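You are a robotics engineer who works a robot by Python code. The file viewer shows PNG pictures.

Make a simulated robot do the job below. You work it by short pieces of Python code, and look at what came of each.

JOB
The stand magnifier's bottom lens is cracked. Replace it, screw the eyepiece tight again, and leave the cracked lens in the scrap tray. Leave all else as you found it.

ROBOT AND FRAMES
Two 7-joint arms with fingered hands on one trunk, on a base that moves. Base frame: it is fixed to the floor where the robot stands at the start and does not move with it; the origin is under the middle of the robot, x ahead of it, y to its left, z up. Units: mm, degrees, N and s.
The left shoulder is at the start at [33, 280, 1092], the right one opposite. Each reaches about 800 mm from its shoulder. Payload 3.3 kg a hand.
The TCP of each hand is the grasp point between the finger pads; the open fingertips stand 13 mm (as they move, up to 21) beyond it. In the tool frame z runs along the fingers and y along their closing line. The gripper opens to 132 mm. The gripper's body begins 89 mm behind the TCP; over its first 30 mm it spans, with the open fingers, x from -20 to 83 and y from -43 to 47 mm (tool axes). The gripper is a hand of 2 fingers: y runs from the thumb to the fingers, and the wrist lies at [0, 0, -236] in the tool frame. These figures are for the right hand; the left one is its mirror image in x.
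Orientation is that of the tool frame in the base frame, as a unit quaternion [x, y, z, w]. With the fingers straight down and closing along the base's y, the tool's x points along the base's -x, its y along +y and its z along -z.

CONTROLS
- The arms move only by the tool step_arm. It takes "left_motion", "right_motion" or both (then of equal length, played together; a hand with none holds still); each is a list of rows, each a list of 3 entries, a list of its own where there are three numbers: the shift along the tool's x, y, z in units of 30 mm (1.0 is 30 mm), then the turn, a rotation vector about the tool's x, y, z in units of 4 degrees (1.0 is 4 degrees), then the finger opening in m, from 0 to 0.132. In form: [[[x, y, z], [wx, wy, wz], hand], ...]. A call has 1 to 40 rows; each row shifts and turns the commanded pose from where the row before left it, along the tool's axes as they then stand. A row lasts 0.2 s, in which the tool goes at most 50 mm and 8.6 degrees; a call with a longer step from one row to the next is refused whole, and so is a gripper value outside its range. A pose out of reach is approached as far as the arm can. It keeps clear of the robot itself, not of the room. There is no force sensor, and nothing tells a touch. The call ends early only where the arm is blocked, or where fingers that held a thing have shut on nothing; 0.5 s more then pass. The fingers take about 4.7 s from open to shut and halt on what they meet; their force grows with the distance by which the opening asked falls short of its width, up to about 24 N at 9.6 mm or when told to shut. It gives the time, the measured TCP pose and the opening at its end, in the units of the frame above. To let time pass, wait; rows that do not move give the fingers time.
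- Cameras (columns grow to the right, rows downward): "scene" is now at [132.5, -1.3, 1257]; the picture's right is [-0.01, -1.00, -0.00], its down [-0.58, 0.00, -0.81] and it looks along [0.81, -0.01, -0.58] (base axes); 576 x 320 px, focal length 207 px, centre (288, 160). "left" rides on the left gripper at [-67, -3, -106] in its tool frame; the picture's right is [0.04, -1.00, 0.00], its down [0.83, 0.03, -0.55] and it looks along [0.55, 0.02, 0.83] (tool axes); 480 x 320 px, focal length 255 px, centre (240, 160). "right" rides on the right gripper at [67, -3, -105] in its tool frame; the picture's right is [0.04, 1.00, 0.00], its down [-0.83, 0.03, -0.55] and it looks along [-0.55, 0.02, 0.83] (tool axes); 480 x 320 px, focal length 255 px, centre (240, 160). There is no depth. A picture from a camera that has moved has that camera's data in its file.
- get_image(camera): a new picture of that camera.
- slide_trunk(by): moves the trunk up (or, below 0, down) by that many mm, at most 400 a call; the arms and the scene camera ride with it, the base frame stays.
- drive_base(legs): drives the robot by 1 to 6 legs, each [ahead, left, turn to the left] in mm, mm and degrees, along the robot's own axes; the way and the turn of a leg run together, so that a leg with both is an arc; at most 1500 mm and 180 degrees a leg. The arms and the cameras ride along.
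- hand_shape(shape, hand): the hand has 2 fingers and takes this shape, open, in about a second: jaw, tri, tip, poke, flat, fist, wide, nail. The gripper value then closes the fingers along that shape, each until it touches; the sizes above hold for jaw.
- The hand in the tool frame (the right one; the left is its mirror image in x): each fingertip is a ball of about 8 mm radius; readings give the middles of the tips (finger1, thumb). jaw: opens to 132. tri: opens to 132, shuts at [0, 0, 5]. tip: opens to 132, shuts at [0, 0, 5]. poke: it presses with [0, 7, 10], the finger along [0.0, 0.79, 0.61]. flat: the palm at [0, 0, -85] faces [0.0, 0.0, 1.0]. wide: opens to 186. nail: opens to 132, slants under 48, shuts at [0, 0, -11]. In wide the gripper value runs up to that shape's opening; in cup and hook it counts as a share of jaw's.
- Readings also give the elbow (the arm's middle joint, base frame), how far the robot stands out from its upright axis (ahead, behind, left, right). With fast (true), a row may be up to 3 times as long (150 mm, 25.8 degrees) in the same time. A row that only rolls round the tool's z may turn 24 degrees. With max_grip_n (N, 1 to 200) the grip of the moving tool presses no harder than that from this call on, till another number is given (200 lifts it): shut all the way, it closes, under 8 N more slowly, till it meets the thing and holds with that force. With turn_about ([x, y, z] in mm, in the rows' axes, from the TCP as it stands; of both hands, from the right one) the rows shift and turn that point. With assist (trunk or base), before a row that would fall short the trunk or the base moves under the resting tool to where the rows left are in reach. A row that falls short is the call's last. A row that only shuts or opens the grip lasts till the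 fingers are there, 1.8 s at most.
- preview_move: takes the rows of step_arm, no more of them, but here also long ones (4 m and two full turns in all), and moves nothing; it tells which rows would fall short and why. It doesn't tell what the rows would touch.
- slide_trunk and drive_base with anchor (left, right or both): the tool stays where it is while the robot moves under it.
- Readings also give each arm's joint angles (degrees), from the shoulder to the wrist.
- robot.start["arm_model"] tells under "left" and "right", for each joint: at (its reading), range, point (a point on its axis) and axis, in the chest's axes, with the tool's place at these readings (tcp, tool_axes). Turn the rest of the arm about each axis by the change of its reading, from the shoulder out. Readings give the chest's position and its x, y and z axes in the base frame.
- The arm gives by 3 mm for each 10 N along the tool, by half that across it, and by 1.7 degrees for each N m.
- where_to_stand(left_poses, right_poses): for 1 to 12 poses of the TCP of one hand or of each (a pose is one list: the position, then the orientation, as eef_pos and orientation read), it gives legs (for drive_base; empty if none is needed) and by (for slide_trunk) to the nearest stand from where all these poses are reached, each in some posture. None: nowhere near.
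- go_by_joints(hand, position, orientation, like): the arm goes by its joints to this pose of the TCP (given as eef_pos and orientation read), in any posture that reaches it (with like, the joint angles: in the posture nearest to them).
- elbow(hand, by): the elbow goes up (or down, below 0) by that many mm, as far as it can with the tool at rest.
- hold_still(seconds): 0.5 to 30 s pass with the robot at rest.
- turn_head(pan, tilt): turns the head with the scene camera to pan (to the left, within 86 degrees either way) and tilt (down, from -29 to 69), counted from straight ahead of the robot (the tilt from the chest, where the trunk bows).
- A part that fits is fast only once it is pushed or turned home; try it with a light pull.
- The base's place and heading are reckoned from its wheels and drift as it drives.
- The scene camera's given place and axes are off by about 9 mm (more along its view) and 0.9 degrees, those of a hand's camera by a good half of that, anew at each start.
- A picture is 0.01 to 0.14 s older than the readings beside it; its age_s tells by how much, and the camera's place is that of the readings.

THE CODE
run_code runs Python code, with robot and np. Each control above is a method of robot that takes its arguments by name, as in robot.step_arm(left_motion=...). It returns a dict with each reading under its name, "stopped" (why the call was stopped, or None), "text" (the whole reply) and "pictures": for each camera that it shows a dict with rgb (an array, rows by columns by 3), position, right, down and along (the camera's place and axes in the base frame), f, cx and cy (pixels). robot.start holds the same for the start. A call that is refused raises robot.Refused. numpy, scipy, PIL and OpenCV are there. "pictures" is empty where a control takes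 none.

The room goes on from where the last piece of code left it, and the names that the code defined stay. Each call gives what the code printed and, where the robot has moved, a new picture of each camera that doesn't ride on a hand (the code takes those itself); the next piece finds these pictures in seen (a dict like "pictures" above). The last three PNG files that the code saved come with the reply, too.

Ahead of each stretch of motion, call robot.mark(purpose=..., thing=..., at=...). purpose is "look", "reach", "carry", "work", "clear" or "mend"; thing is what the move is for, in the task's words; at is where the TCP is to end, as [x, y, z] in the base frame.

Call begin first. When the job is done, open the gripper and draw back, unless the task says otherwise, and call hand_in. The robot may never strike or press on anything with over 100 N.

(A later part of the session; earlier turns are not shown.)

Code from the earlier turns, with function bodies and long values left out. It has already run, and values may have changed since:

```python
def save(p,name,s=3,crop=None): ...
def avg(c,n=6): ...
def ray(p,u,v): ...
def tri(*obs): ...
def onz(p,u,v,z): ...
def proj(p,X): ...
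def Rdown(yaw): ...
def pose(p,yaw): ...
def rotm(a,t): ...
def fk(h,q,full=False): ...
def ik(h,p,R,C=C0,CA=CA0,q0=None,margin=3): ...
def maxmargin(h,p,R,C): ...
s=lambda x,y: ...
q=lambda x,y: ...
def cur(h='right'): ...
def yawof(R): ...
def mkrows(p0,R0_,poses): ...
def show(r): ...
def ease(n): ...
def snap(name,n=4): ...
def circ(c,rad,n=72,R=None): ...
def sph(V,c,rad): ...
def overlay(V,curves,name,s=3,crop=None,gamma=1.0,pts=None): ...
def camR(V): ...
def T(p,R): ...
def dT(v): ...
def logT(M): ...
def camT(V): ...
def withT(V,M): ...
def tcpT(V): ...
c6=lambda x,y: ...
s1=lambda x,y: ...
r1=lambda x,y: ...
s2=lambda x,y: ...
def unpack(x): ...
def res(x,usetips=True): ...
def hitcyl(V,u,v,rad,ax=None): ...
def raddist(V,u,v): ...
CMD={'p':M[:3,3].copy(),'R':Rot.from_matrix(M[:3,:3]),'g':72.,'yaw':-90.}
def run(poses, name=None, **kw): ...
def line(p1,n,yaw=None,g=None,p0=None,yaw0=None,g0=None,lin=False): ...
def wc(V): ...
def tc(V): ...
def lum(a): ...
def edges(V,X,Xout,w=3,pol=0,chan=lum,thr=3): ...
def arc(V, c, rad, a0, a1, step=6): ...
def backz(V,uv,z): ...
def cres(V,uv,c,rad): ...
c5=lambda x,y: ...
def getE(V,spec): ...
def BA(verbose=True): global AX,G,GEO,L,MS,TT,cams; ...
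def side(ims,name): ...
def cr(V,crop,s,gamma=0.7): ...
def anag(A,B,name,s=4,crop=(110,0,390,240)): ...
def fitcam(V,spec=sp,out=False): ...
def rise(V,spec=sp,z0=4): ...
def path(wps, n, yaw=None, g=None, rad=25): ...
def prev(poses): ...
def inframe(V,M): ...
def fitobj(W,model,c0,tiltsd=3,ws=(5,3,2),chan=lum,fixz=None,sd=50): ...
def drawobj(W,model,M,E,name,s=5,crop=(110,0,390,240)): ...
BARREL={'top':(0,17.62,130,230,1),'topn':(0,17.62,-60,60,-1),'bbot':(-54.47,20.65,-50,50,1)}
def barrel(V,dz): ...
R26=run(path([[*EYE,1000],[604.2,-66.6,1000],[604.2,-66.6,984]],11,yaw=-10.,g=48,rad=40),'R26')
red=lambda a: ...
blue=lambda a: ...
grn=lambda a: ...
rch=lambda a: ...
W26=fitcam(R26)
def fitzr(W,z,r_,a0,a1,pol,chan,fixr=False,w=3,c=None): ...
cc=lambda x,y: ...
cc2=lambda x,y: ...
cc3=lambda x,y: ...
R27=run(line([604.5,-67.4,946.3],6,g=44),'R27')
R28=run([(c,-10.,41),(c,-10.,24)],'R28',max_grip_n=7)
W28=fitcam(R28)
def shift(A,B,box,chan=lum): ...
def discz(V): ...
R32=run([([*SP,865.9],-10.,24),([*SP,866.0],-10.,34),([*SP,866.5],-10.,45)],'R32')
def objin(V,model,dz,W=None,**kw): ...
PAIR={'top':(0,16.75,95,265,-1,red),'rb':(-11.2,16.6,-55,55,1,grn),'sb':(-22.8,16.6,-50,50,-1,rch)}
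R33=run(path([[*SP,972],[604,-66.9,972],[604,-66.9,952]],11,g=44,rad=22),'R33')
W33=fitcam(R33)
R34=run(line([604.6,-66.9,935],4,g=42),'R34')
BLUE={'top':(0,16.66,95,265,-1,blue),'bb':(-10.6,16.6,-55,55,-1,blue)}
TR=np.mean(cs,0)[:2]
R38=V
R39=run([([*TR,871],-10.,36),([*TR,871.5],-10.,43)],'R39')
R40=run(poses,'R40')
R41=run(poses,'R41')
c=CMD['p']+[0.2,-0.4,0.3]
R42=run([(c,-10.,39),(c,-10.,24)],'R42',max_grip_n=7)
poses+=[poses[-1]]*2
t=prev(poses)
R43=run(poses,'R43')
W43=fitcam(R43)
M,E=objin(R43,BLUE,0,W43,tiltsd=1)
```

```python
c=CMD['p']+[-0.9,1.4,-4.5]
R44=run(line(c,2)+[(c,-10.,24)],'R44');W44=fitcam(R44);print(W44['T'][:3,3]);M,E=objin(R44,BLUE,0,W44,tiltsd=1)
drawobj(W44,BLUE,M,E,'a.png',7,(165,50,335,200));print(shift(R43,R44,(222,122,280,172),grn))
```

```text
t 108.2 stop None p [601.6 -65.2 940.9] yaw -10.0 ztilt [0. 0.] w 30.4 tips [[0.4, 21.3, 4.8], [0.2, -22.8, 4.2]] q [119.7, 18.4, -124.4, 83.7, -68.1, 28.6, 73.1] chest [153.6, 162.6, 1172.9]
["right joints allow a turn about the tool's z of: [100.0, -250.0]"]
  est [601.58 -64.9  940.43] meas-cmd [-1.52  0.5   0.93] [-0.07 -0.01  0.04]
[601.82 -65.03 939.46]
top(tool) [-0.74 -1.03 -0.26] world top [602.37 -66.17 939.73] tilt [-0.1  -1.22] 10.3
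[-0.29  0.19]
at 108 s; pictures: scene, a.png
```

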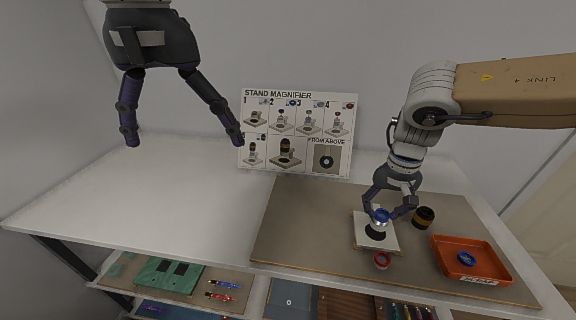

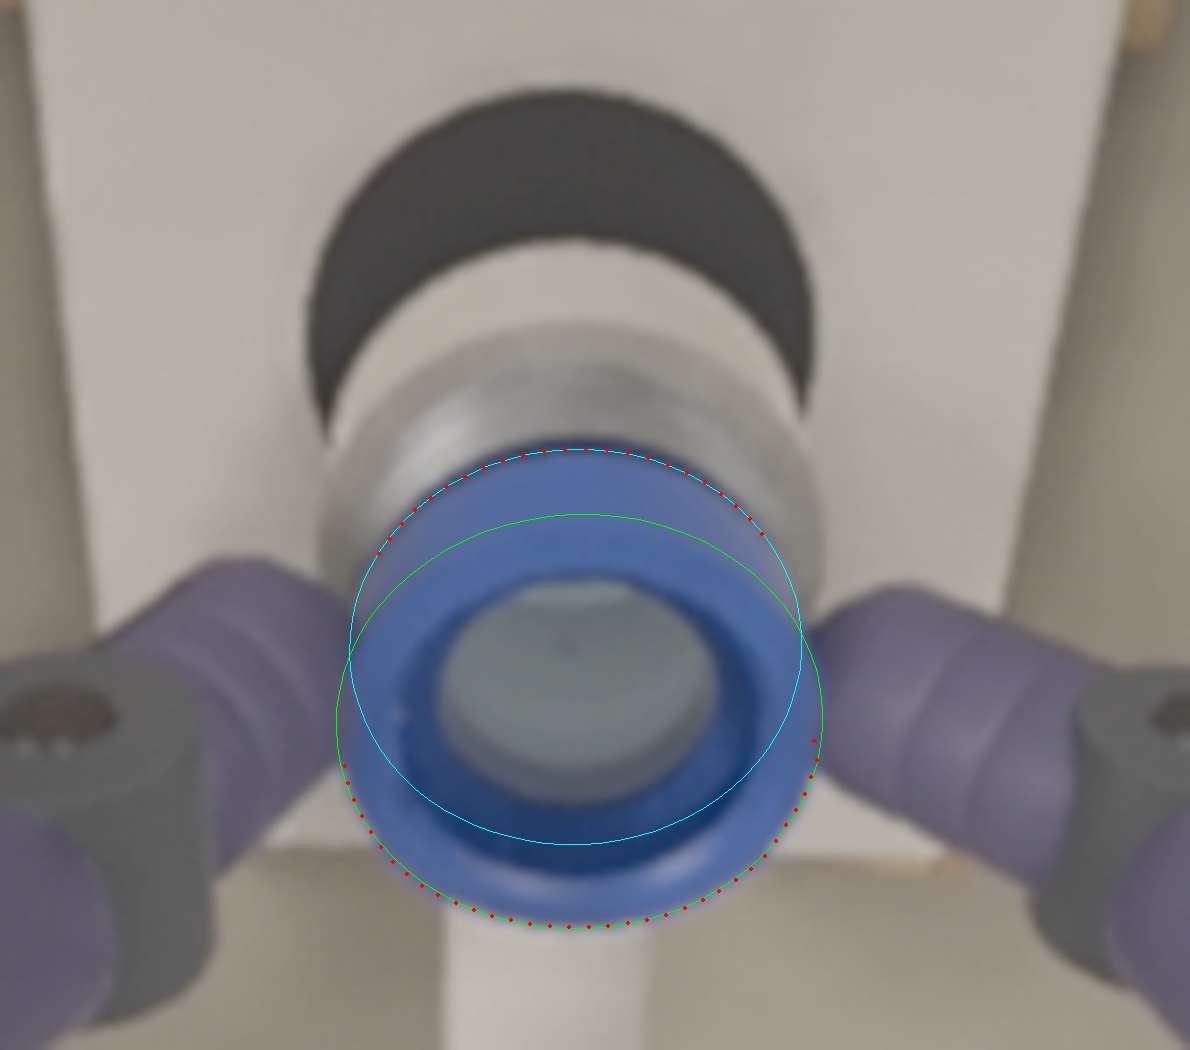

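```python
c=CMD['p']+[0.25,0,-6.0]
R45=run(line(c,4)+[(c,-10.,24)],'R45');W45=fitcam(R45);print(W45['T'][:3,3]);M,E=objin(R45,BLUE,0,W45,tiltsd=2)
drawobj(W45,BLUE,M,E,'a.png',7,(165,50,335,200));print(shift(R44,R45,(222,122,280,172),grn))
```

```text
t 109.3 stop None p [602.1 -66.  936.3] yaw -10.0 ztilt [0. 0.] w 30.6 tips [[0.4, 21.3, 4.8], [0.2, -22.8, 4.2]] q [119.1, 18.4, -124.5, 83.5, -67.7, 28.2, 73.1] chest [152.7, 163.4, 1172.2]
["right joints allow a turn about the tool's z of: [100.0, -250.0]"]
  est [601.69 -65.33 935.79] meas-cmd [-1.66  0.07  2.29] [-0.02 -0.07  0.02]
[601.82 -65.15 935.28]
top(tool) [-0.59 -0.69 -1.26] world top [602.28 -65.93 936.54] tilt [-1.97 -4.51] 11.2
[0.47 1.54]
at 109 s; pictures: scene, a.png
```

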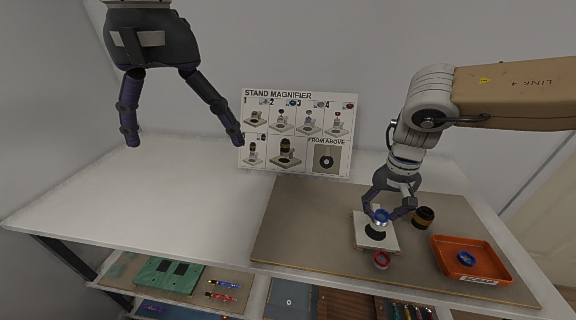

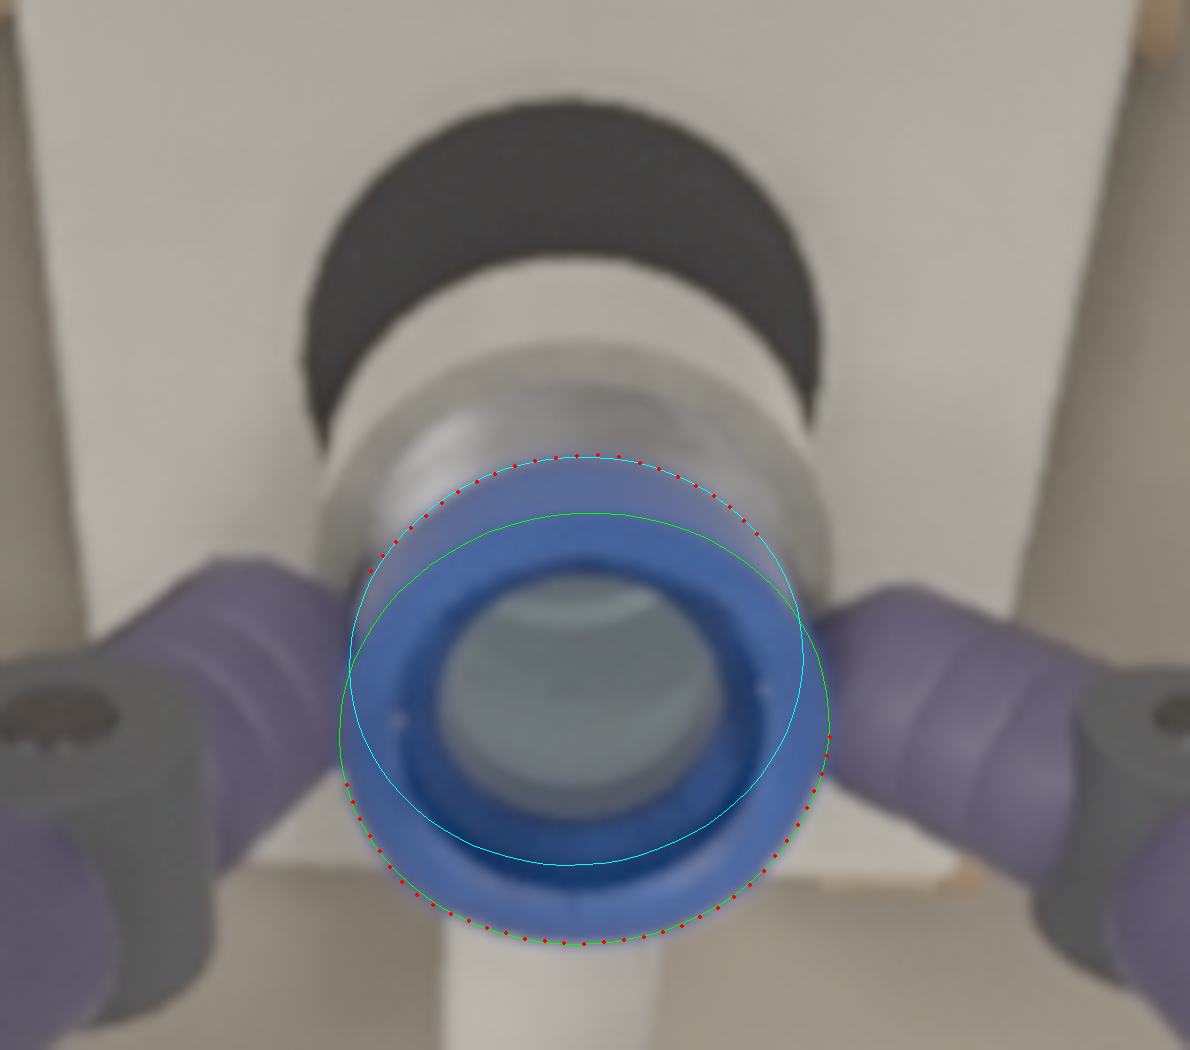

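```python
robot.mark(purpose='work',thing='new bottom lens (seat it)',at=[601.2,-65.2,934.3])
c=CMD['p']+[-0.8,0.1,0.4]
R46=run(line(c,2)+[(c,-10.,24)],'R46');W46=fitcam(R46);print(W46['T'][:3,3]);M,E=objin(R46,BLUE,0,W46,tiltsd=2)
drawobj(W46,BLUE,M,E,'a.png',7,(165,50,335,200));print(shift(R44,R46,(222,122,280,172),grn))
```

```text
t 110.2 stop None p [601.1 -65.2 934.5] yaw -10.0 ztilt [0. 0.] w 30.6 tips [[0.4, 21.3, 4.8], [0.2, -22.8, 4.2]] q [119.0, 18.6, -124.4, 83.8, -67.7, 28.0, 73.3] chest [154.6, 162.4, 1173.0]
["right joints allow a turn about the tool's z of: [100.0, -250.0]"]
  est [600.9  -65.1  934.66] meas-cmd [-1.65  0.2   0.76] [0.02 0.03 0.01]
[601.57 -65.17 934.42]
top(tool) [-1.53 -0.8  -0.45] world top [602.94 -66.22 934.87] tilt [-0.87 -0.29] 9.1
[0.07 1.26]
at 110 s; pictures: scene, a.png
```

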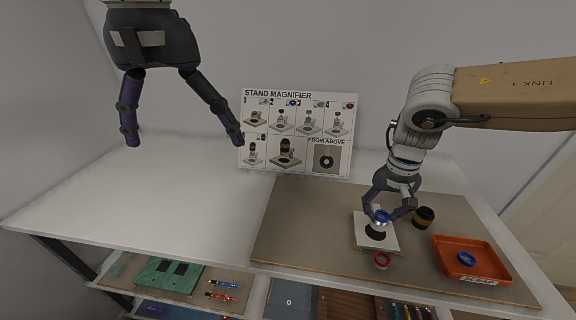

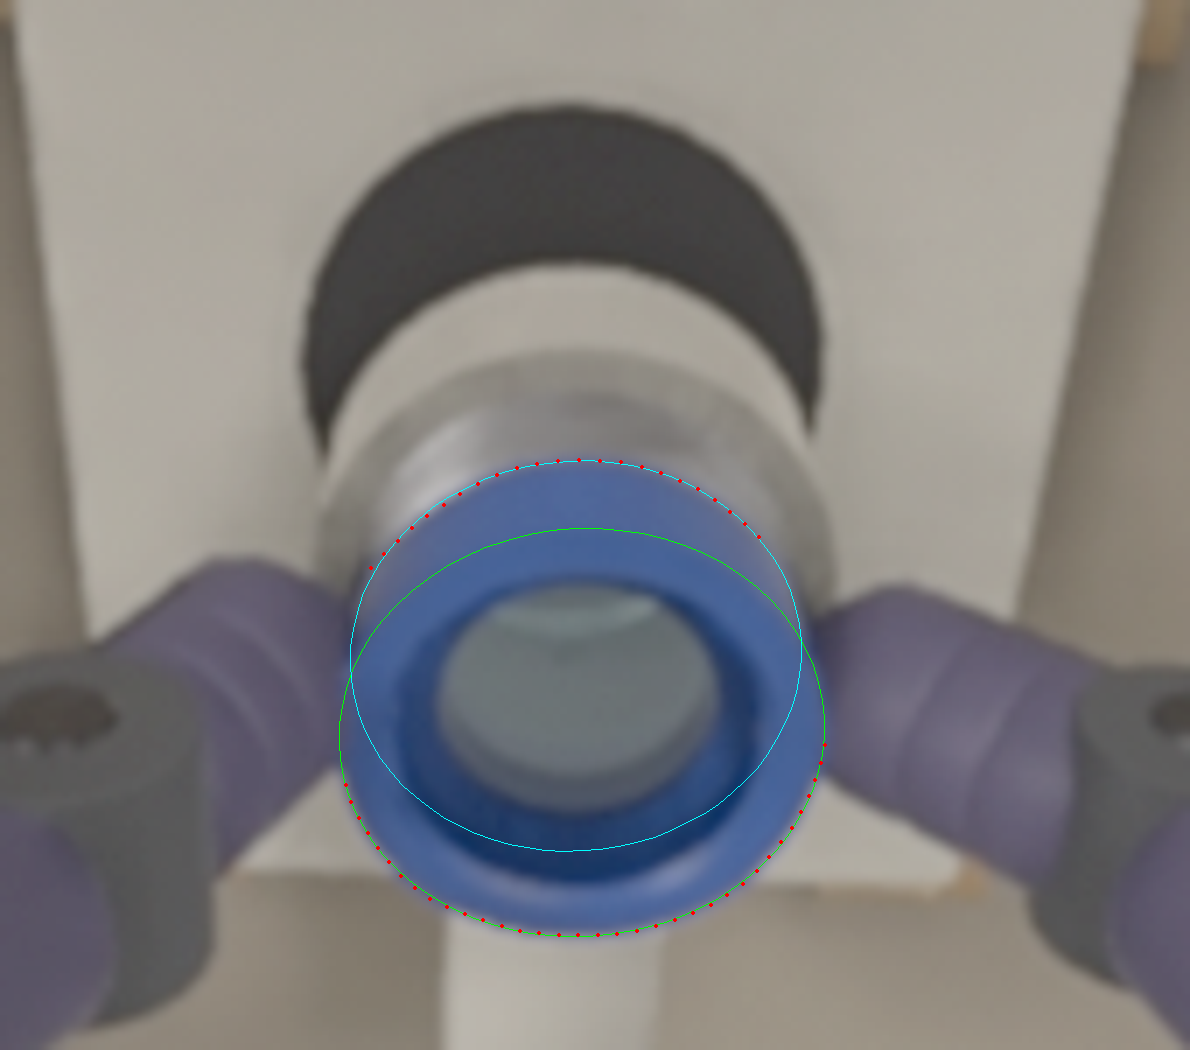

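```python
c=CMD['p']+[0.2,0,-1.5]
R47=run([(c,-10.,24),(c,-10.,24)],'R47');W=fitcam(R47);objin(R47,BLUE,0,W,tiltsd=2)
robot.mark(purpose='clear',thing='new bottom lens',at=[602,-65.5,953])
c=CMD['p']+[0.3,-0.3,1.4]
R48=run([(c,-10.,35),(c+[0,0,2],-10.,44)]+line(c+[0,0,20],2,p0=c+[0,0,2],g0=44),'R48');W48=fitcam(R48);print(W48['T'][:3,3]);M,E=objin(R48,BLUE,934.8-W48['T'][2,3],W48,tiltsd=2)
objin(R33,BLUE,934.8-W33['T'][2,3],W33,tiltsd=2)
side([cr(R33,(200,55,300,170),8),cr(R48,(200,55,300,170),8)],'a.png')
```

```text
t 110.6 stop None p [601.3 -65.  934.2] yaw -10.0 ztilt [0. 0.] w 30.6 tips [[0.4, 21.3, 4.8], [0.2, -22.8, 4.2]] q [118.9, 18.5, -124.4, 83.7, -67.7, 27.9, 73.2] chest [154.2, 162.4, 1173.1]
["right joints allow a turn about the tool's z of: [100.0, -250.0]"]
  est [601.08 -64.93 934.38] meas-cmd [-1.67  0.37  1.98] [0.03 0.01 0.01]
top(tool) [-1.5  -0.87 -0.68] world top [603.07 -66.15 934.64] tilt [-0.61 -0.53] 9.7
t 111.9 stop None p [601.3 -65.2 955.2] yaw -10.1 ztilt [0. 0.] w 44.6 tips [[0.4, 29.6, 4.1], [0.3, -29.8, 4.2]] q [121.2, 18.3, -123.8, 83.0, -69.7, 30.2, 72.3] chest [154.6, 162.4, 1173.1]
["right joints allow a turn about the tool's z of: [100.0, -250.0]"]
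  est [601.53 -65.04 954.55] meas-cmd [-1.52  0.56  0.75] [-0.04 -0.04 -0.02]
[601.94 -65.02 954.11]
top(tool) [-1.7  -0.8  19.41] world top [603.51 -66.13 934.69] tilt [-0.   -0.62] 3.4
top(tool) [-1.53  0.28 18.53] world top [602.67 -66.2  934.82] tilt [ 0.08 -0.49] 4.3
at 112 s; pictures: scene, a.png
```

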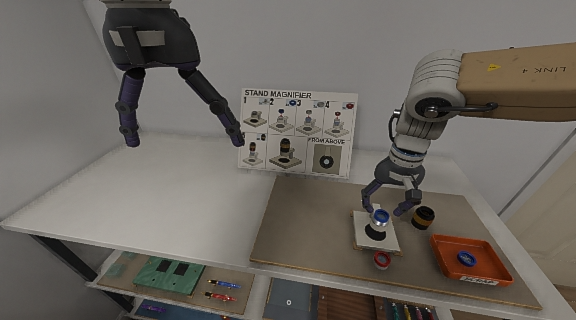

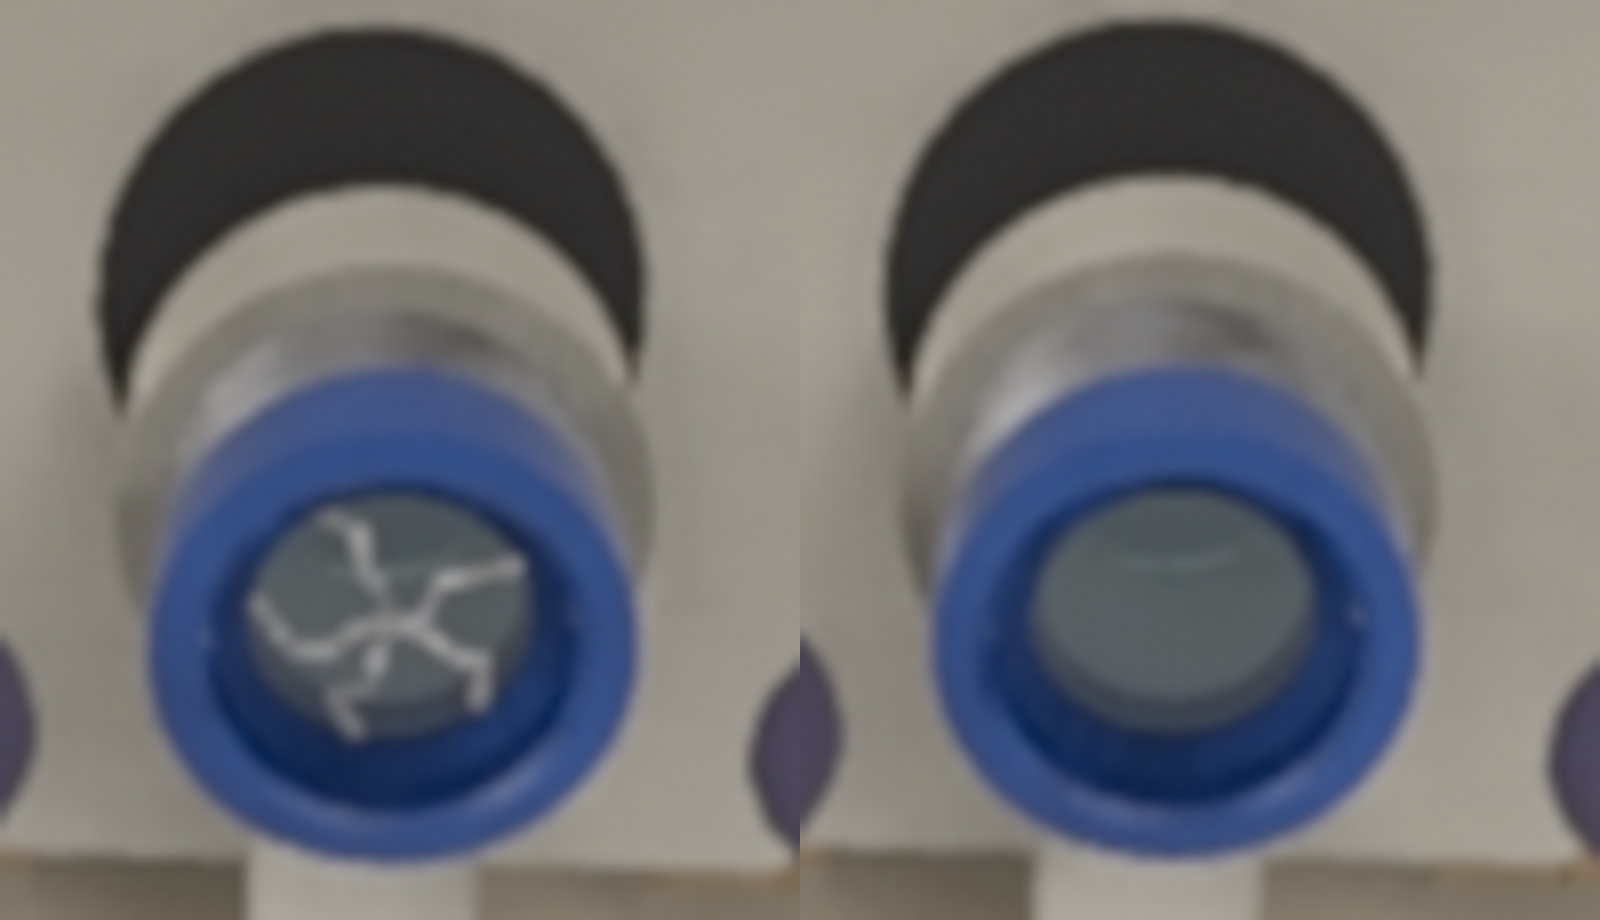

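```python
robot.mark(purpose='reach',thing='spacer with the red lens on it',at=[525.3,-53.5,866.8])
poses=path([[525.8,-55,958],[525.8,-55,895]],7,g=45,rad=30);poses+=line([525.8,-55,867.0],5,p0=[525.8,-55,895],g0=45,g=43);poses+=[poses[-1]]
R49=run(poses,'R49');M,E=objin(R49,PAIR,12,tiltsd=1)
drawobj(wc(R49),PAIR,M,E,'a.png',6,(160,60,340,220));print(shift(R32,R49,(222,125,282,175),grn))
```

```text
t 114.6 stop None p [524.3 -54.8 866.5] yaw -10.0 ztilt [0. 0.] w 44.1 tips [[0.4, 29.6, 4.1], [0.3, -29.8, 4.2]] q [112.2, 25.6, -120.8, 107.7, -64.1, 11.0, 90.0] chest [154.5, 162.2, 1172.6]
["right joints allow a turn about the tool's z of: [80.0, -270.0]"]
  est [524.37 -55.13 866.64] meas-cmd [-1.43 -0.13 -0.36] [-0.01 -0.03  0.04]
top(tool) [ -0.01   1.07 -12.58] world top [524.56 -54.07 879.21] tilt [ 0.12 -0.42] 6.8
[3.17 1.34]
at 115 s; pictures: scene, a.png
```

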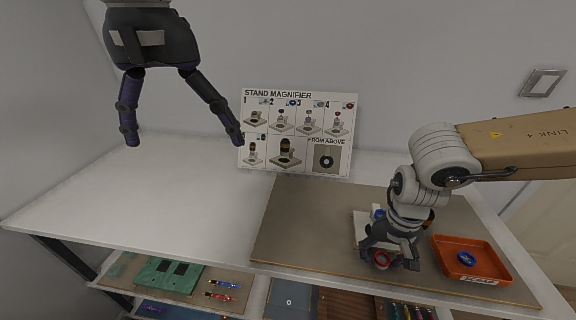

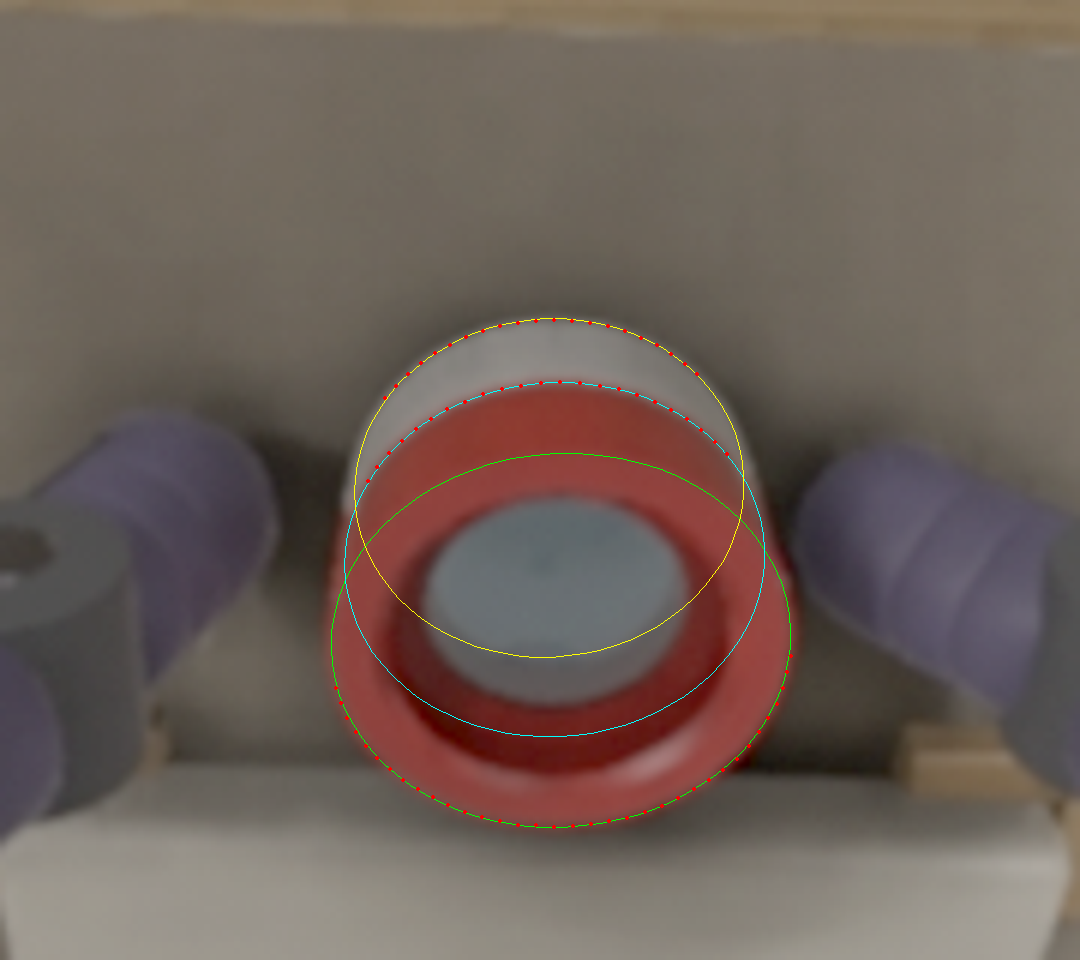

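```python
c=CMD['p']+[0.2,1.1,0.3]
R50=run([(c,-10.,39),(c,-10.,24)],'R50',max_grip_n=7);objin(R50,PAIR,12,tiltsd=1)
assert 28<R50['w']<35
robot.mark(purpose='carry',thing='spacer with the red lens on it',at=[603,-66.2,944])
poses=path([[c[0],c[1],972],[604.2,-66.6,972],[604.2,-66.6,954]],17,rad=22);poses+=[poses[-1]]*2
R51=run(poses,'R51');W51=fitcam(R51);print(W51['T'][:3,3]);M,E=objin(R51,PAIR,12,W51,tiltsd=2);print('spigot',(M@[0,0,-25,1])[:3])
drawobj(W51,PAIR,M,E,'a.png',7,(165,50,335,210));print(shift(R50,R51,(222,125,282,175),grn))
M0,E=objin(R28,PAIR,12,W28,tiltsd=2);print('orig spigot',(M0@[0,0,-25,1])[:3])
W27=fitcam(R27);M0,E=objin(R27,PAIR,10,W27,tiltsd=2);print('orig spigot',(M0@[0,0,-25,1])[:3])
```

```text
t 116.0 stop None p [524.6 -53.2 867.4] yaw -10.0 ztilt [0. 0.] w 31.4 tips [[0.5, 21.8, 4.9], [0.6, -23.6, 4.9]] q [112.2, 25.3, -120.6, 107.6, -64.1, 11.0, 90.2] chest [154.5, 162.2, 1172.6]
["right joints allow a turn about the tool's z of: [80.0, -270.0]"]
  est [524.28 -53.23 867.42] meas-cmd [-1.72  0.67  0.12] [ 0.02 -0.02 -0.01]
top(tool) [ -0.39  -0.69 -12.36] world top [524.54 -53.98 879.78] tilt [0.13 0.66] 4.6
t 119.9 stop None p [603.3 -66.2 952.8] yaw -10.0 ztilt [0. 0.] w 31.1 tips [[0.5, 21.8, 4.9], [0.6, -23.6, 4.9]] q [121.3, 18.1, -124.2, 82.6, -69.5, 30.5, 71.9] chest [154.7, 162.3, 1172.9]
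["right joints allow a turn about the tool's z of: [100.0, -250.0]"]
  est [602.93 -66.03 953.03] meas-cmd [-1.27  0.57 -0.97] [-0.04 -0.07  0.05]
[603.38 -66.08 953.29]
top(tool) [ -0.82  -0.57 -11.65] world top [604.08 -66.78 964.94] tilt [0.5  1.96] 3.2
spigot [603.22 -66.57 939.96]
[-0.21  0.39]
top(tool) [  0.27   0.05 -12.7 ] world top [602.53 -66.01 956.5 ] tilt [ 0.14 -0.49] 2.8
orig spigot [602.74 -65.95 931.5 ]
top(tool) [  0.97   0.11 -10.26] world top [602.58 -66.43 956.02] tilt [0.53 0.06] 6.0
orig spigot [602.55 -66.2  931.02]
at 120 s; pictures: scene, a.png
```

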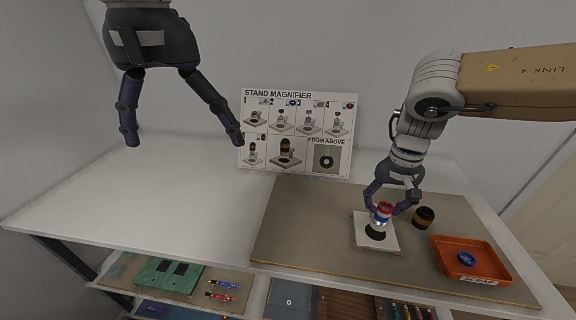

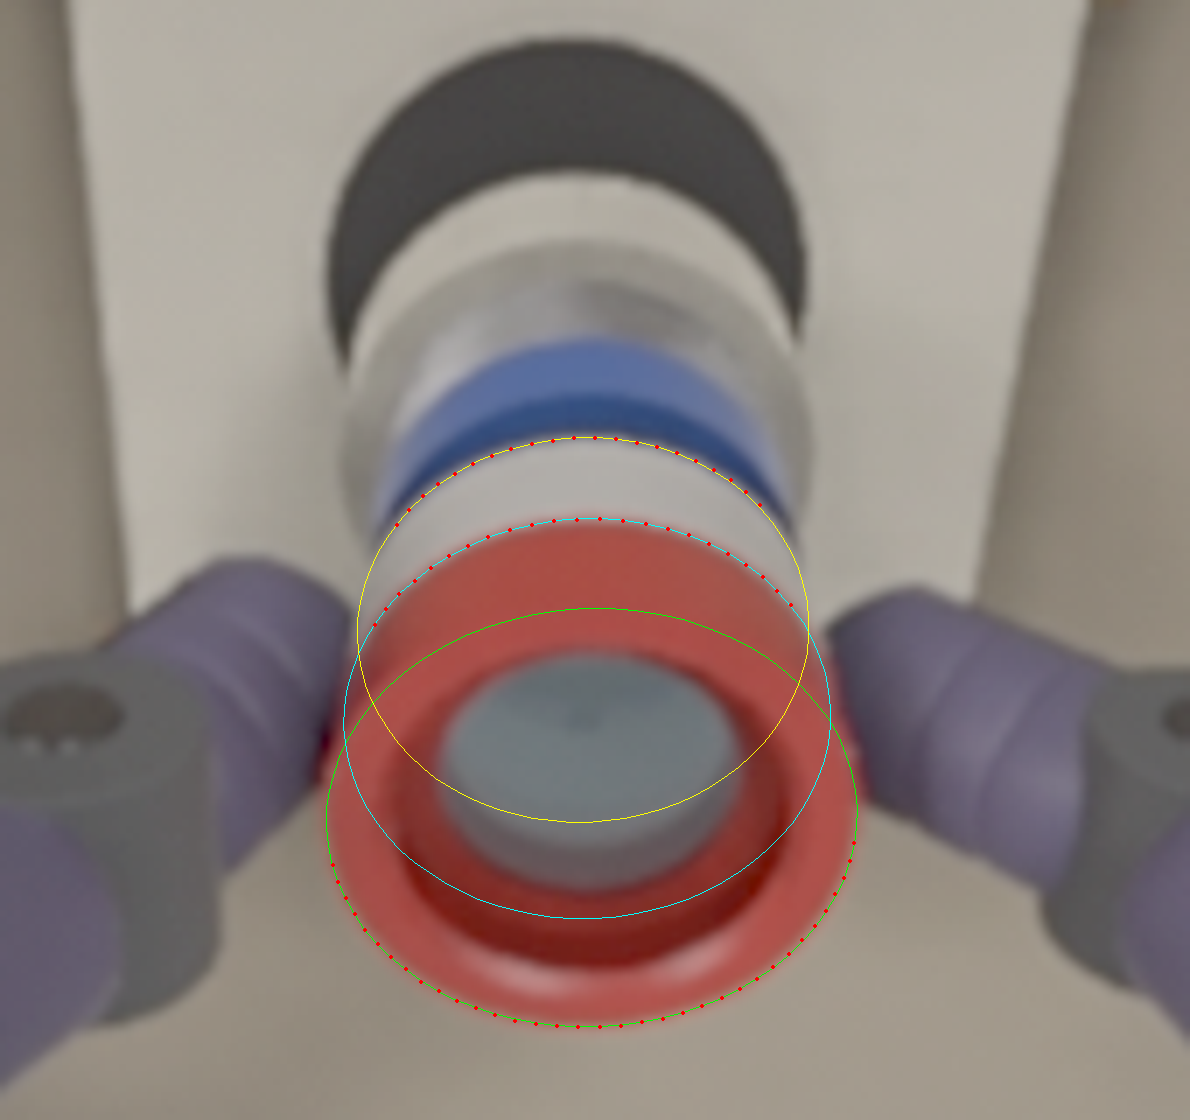

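```python
c=CMD['p']+[-0.3,0.35,-6.0]
R52=run(line(c,4)+[(c,-10.,24)],'R52');W52=fitcam(R52);print(W52['T'][:3,3]);M,E=objin(R52,PAIR,12,W52,tiltsd=2);print('spigot',(M@[0,0,-25,1])[:3])
drawobj(W52,PAIR,M,E,'a.png',7,(165,50,335,210));print(shift(R51,R52,(222,125,282,175),grn))
```

```text
t 121.3 stop None p [602.9 -64.4 948.9] yaw -10.0 ztilt [0. 0.] w 31.1 tips [[0.5, 21.8, 4.9], [0.6, -23.6, 4.9]] q [120.6, 18.1, -124.1, 82.8, -69.2, 29.8, 72.3] chest [154.7, 162.3, 1172.9]
["right joints allow a turn about the tool's z of: [100.0, -250.0]"]
  est [603.16 -64.62 948.89] meas-cmd [-0.74  1.63  0.89] [-0.03 -0.03 -0.01]
[603.05 -64.9  948.76]
top(tool) [ -0.85  -0.54 -11.54] world top [603.78 -65.57 960.31] tilt [0.1  1.63] 1.8
spigot [603.07 -65.53 935.32]
[ 0.02 -0.07]
at 121 s; pictures: scene, a.png
```

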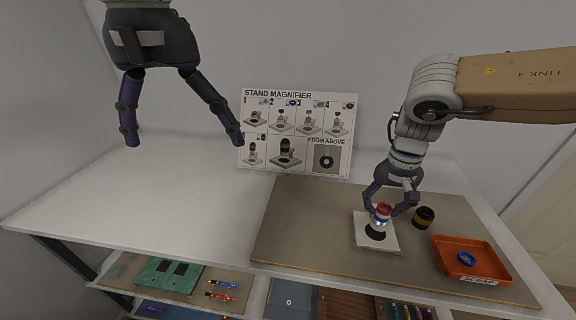

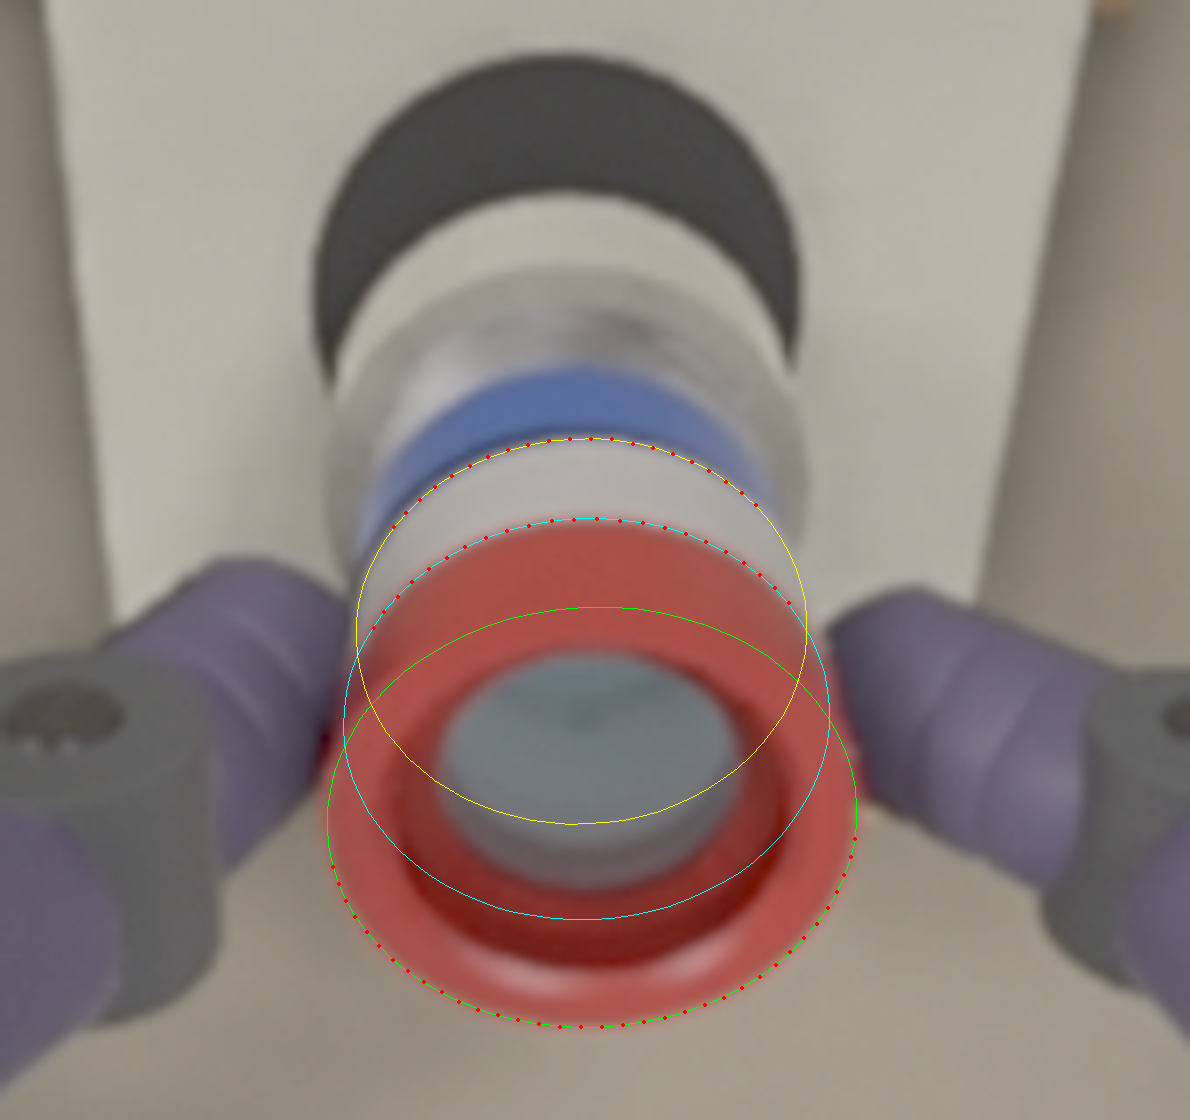

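```python
c1=CMD['p']+[-0.2,-0.65,-0.3];c=c1+[-0.2,0,-4.7]
R53=run([(c1,-10.,24)]+line(c,4,p0=c1)+[(c,-10.,24)],'R53');W53=fitcam(R53);print(W53['T'][:3,3]);M,E=objin(R53,PAIR,12,W53,tiltsd=2);print('spigot',(M@[0,0,-25,1])[:3])
side([cr(R28,(190,50,310,205),6),cr(R53,(190,50,310,205),6)],'a.png');print(shift(R52,R53,(222,125,282,175),grn))
```

```text
t 122.6 stop None p [603.  -65.4 943.9] yaw -10.0 ztilt [0. 0.] w 31.3 tips [[0.5, 21.8, 4.9], [0.4, -23.6, 4.1]] q [120.0, 18.4, -124.1, 83.0, -68.8, 29.1, 72.4] chest [154.3, 162.5, 1173.0]
["right joints allow a turn about the tool's z of: [100.0, -250.0]"]
  est [602.69 -65.7  944.6 ] meas-cmd [-0.81  1.2   1.6 ] [ 0.   -0.05  0.  ]
[602.55 -65.74 944.  ]
top(tool) [ -0.51  -0.34 -12.42] world top [602.97 -66.16 956.42] tilt [0.09 0.73] 2.5
spigot [602.65 -66.13 931.42]
[0.57 0.42]
at 123 s; pictures: scene, a.png
```

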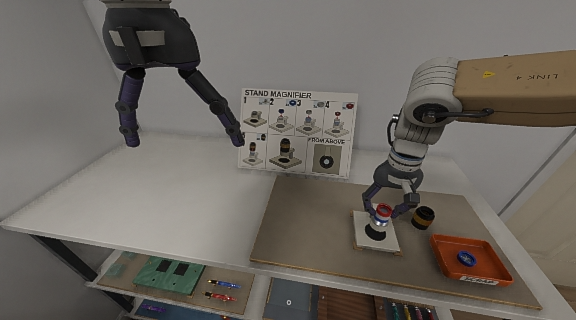

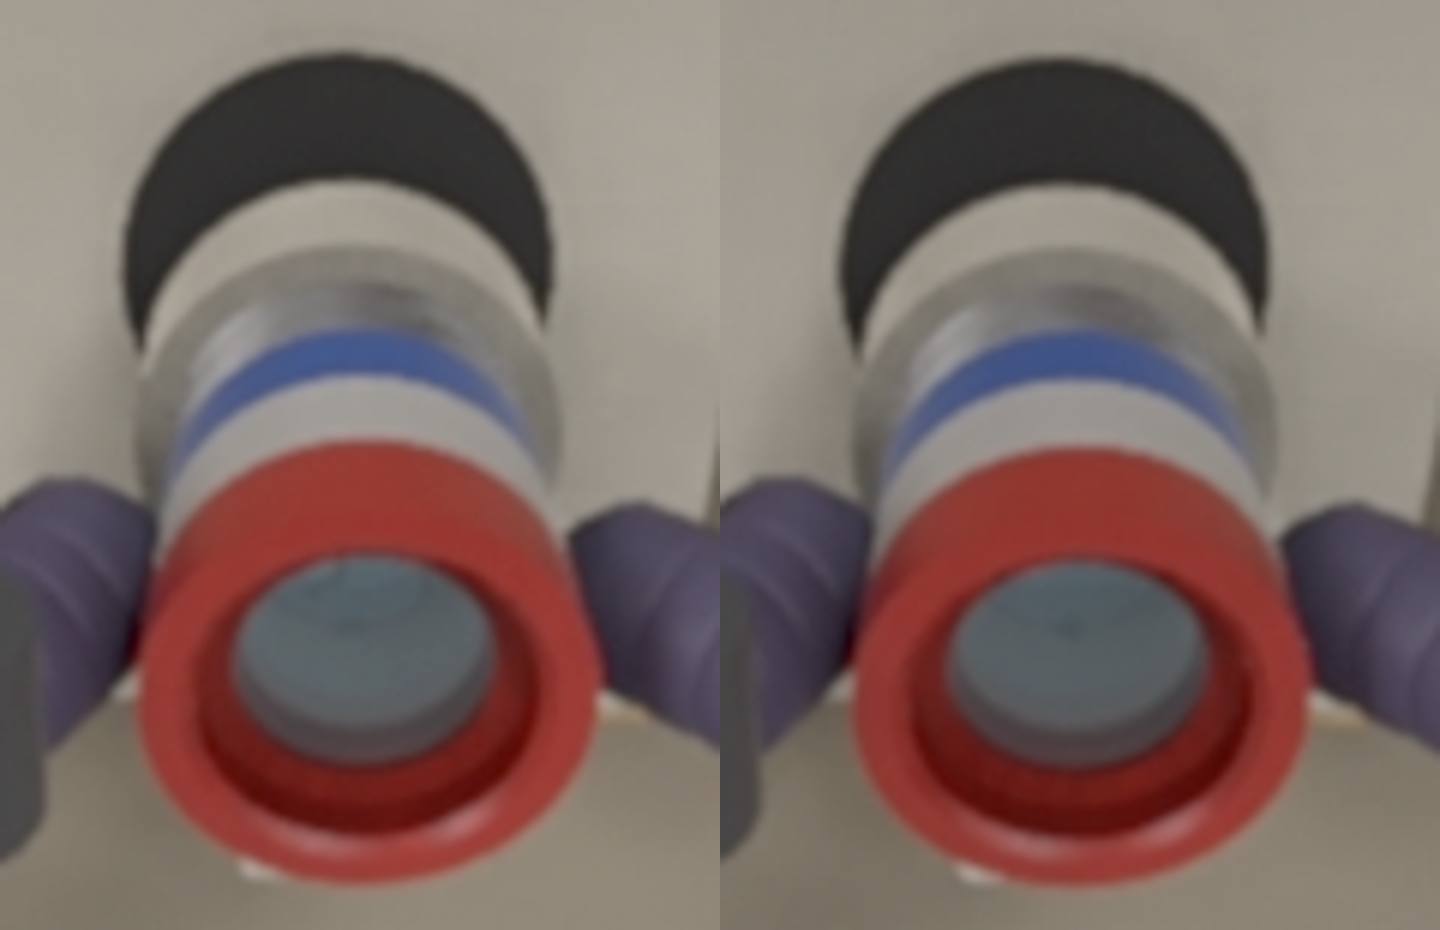

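```python
robot.mark(purpose='clear',thing='spacer with the red lens on it',at=[602.8,-66,984])
c=CMD['p']+[0,-0.2,0.7]
R54=run([(c,-10.,35),(c,-10.,46)]+line(c+[0,0,41],4,p0=c,g0=46,g=52),'R54');W54=fitcam(R54);print(W54['T'][:3,3])
M,E=objin(R54,PAIR,956.3-W54['T'][2,3],W54,tiltsd=2);M0,E=objin(R26,PAIR,956.3-W26['T'][2,3],W26,tiltsd=2)
side([cr(R26,(200,40,300,165),8),cr(R54,(200,40,300,165),8)],'a.png')
if np.abs(M[:3,3]-M0[:3,3]).max()<1.3:
    robot.mark(purpose='reach',thing='eyepiece',at=[638,-205,888])
    e=[639.2,-205.3]
    poses=path([[*e,990],[*e,930]],9,yaw=15.,g=58,rad=35);poses+=line([*e,888.5],4,p0=[*e,930],yaw0=15.,g0=58,g=56);poses+=[poses[-1]]
    R55=run(poses,'R55');M,E=barrel(R55,19);drawobj(wc(R55),BARREL,M,E,'b.png',5,(140,50,360,230))
```

```text
t 124.6 stop None p [601.1 -66.3 985.4] yaw -10.0 ztilt [ 0.11 -0.01] w 51.7 tips [[-0.5, 32.8, 5.2], [-0.5, -33.4, 3.9]] q [124.8, 17.7, -123.4, 81.1, -72.9, 33.9, 69.7] chest [154.5, 162.4, 1172.9]
["right joints allow a turn about the tool's z of: [100.0, -250.0]"]
  est [601.77 -66.47 985.47] meas-cmd [-1.73  0.63  0.77] [-0.01 -0.11  0.08]
[602.01 -66.58 985.37]
top(tool) [-1.21  0.47 29.36] world top [603.33 -66.33 956.02] tilt [0.21 1.42] 5.7
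top(tool) [-0.59 -1.22 27.5 ] world top [602.72 -66.36 956.06] tilt [0.46 0.35] 3.5
t 127.9 stop None p [ 638.6 -203.5  888.9] yaw 14.8 ztilt [0.07 0.36] w 56.4 tips [[-0.2, 36.9, 4.9], [-0.1, -35.7, 3.0]] q [110.5, 28.3, -130.2, 63.5, -68.6, 28.3, 20.1] chest [154.4, 161.3, 1172.9]
["right joints allow a turn about the tool's z of: [160.0, -200.0]"]
  est [ 638.24 -204.43  889.  ] meas-cmd [-0.96  0.87  0.5 ] [ 0.31 -0.04 -0.11]
top(tool) [  1.31  -0.67 -16.34] bottom(tool) [ 1.13 -0.84 38.13] world top [ 637.14 -205.5   905.33] tilt [ 0.18 -0.26] 21.4
at 128 s; pictures: scene, a.png, b.png
```

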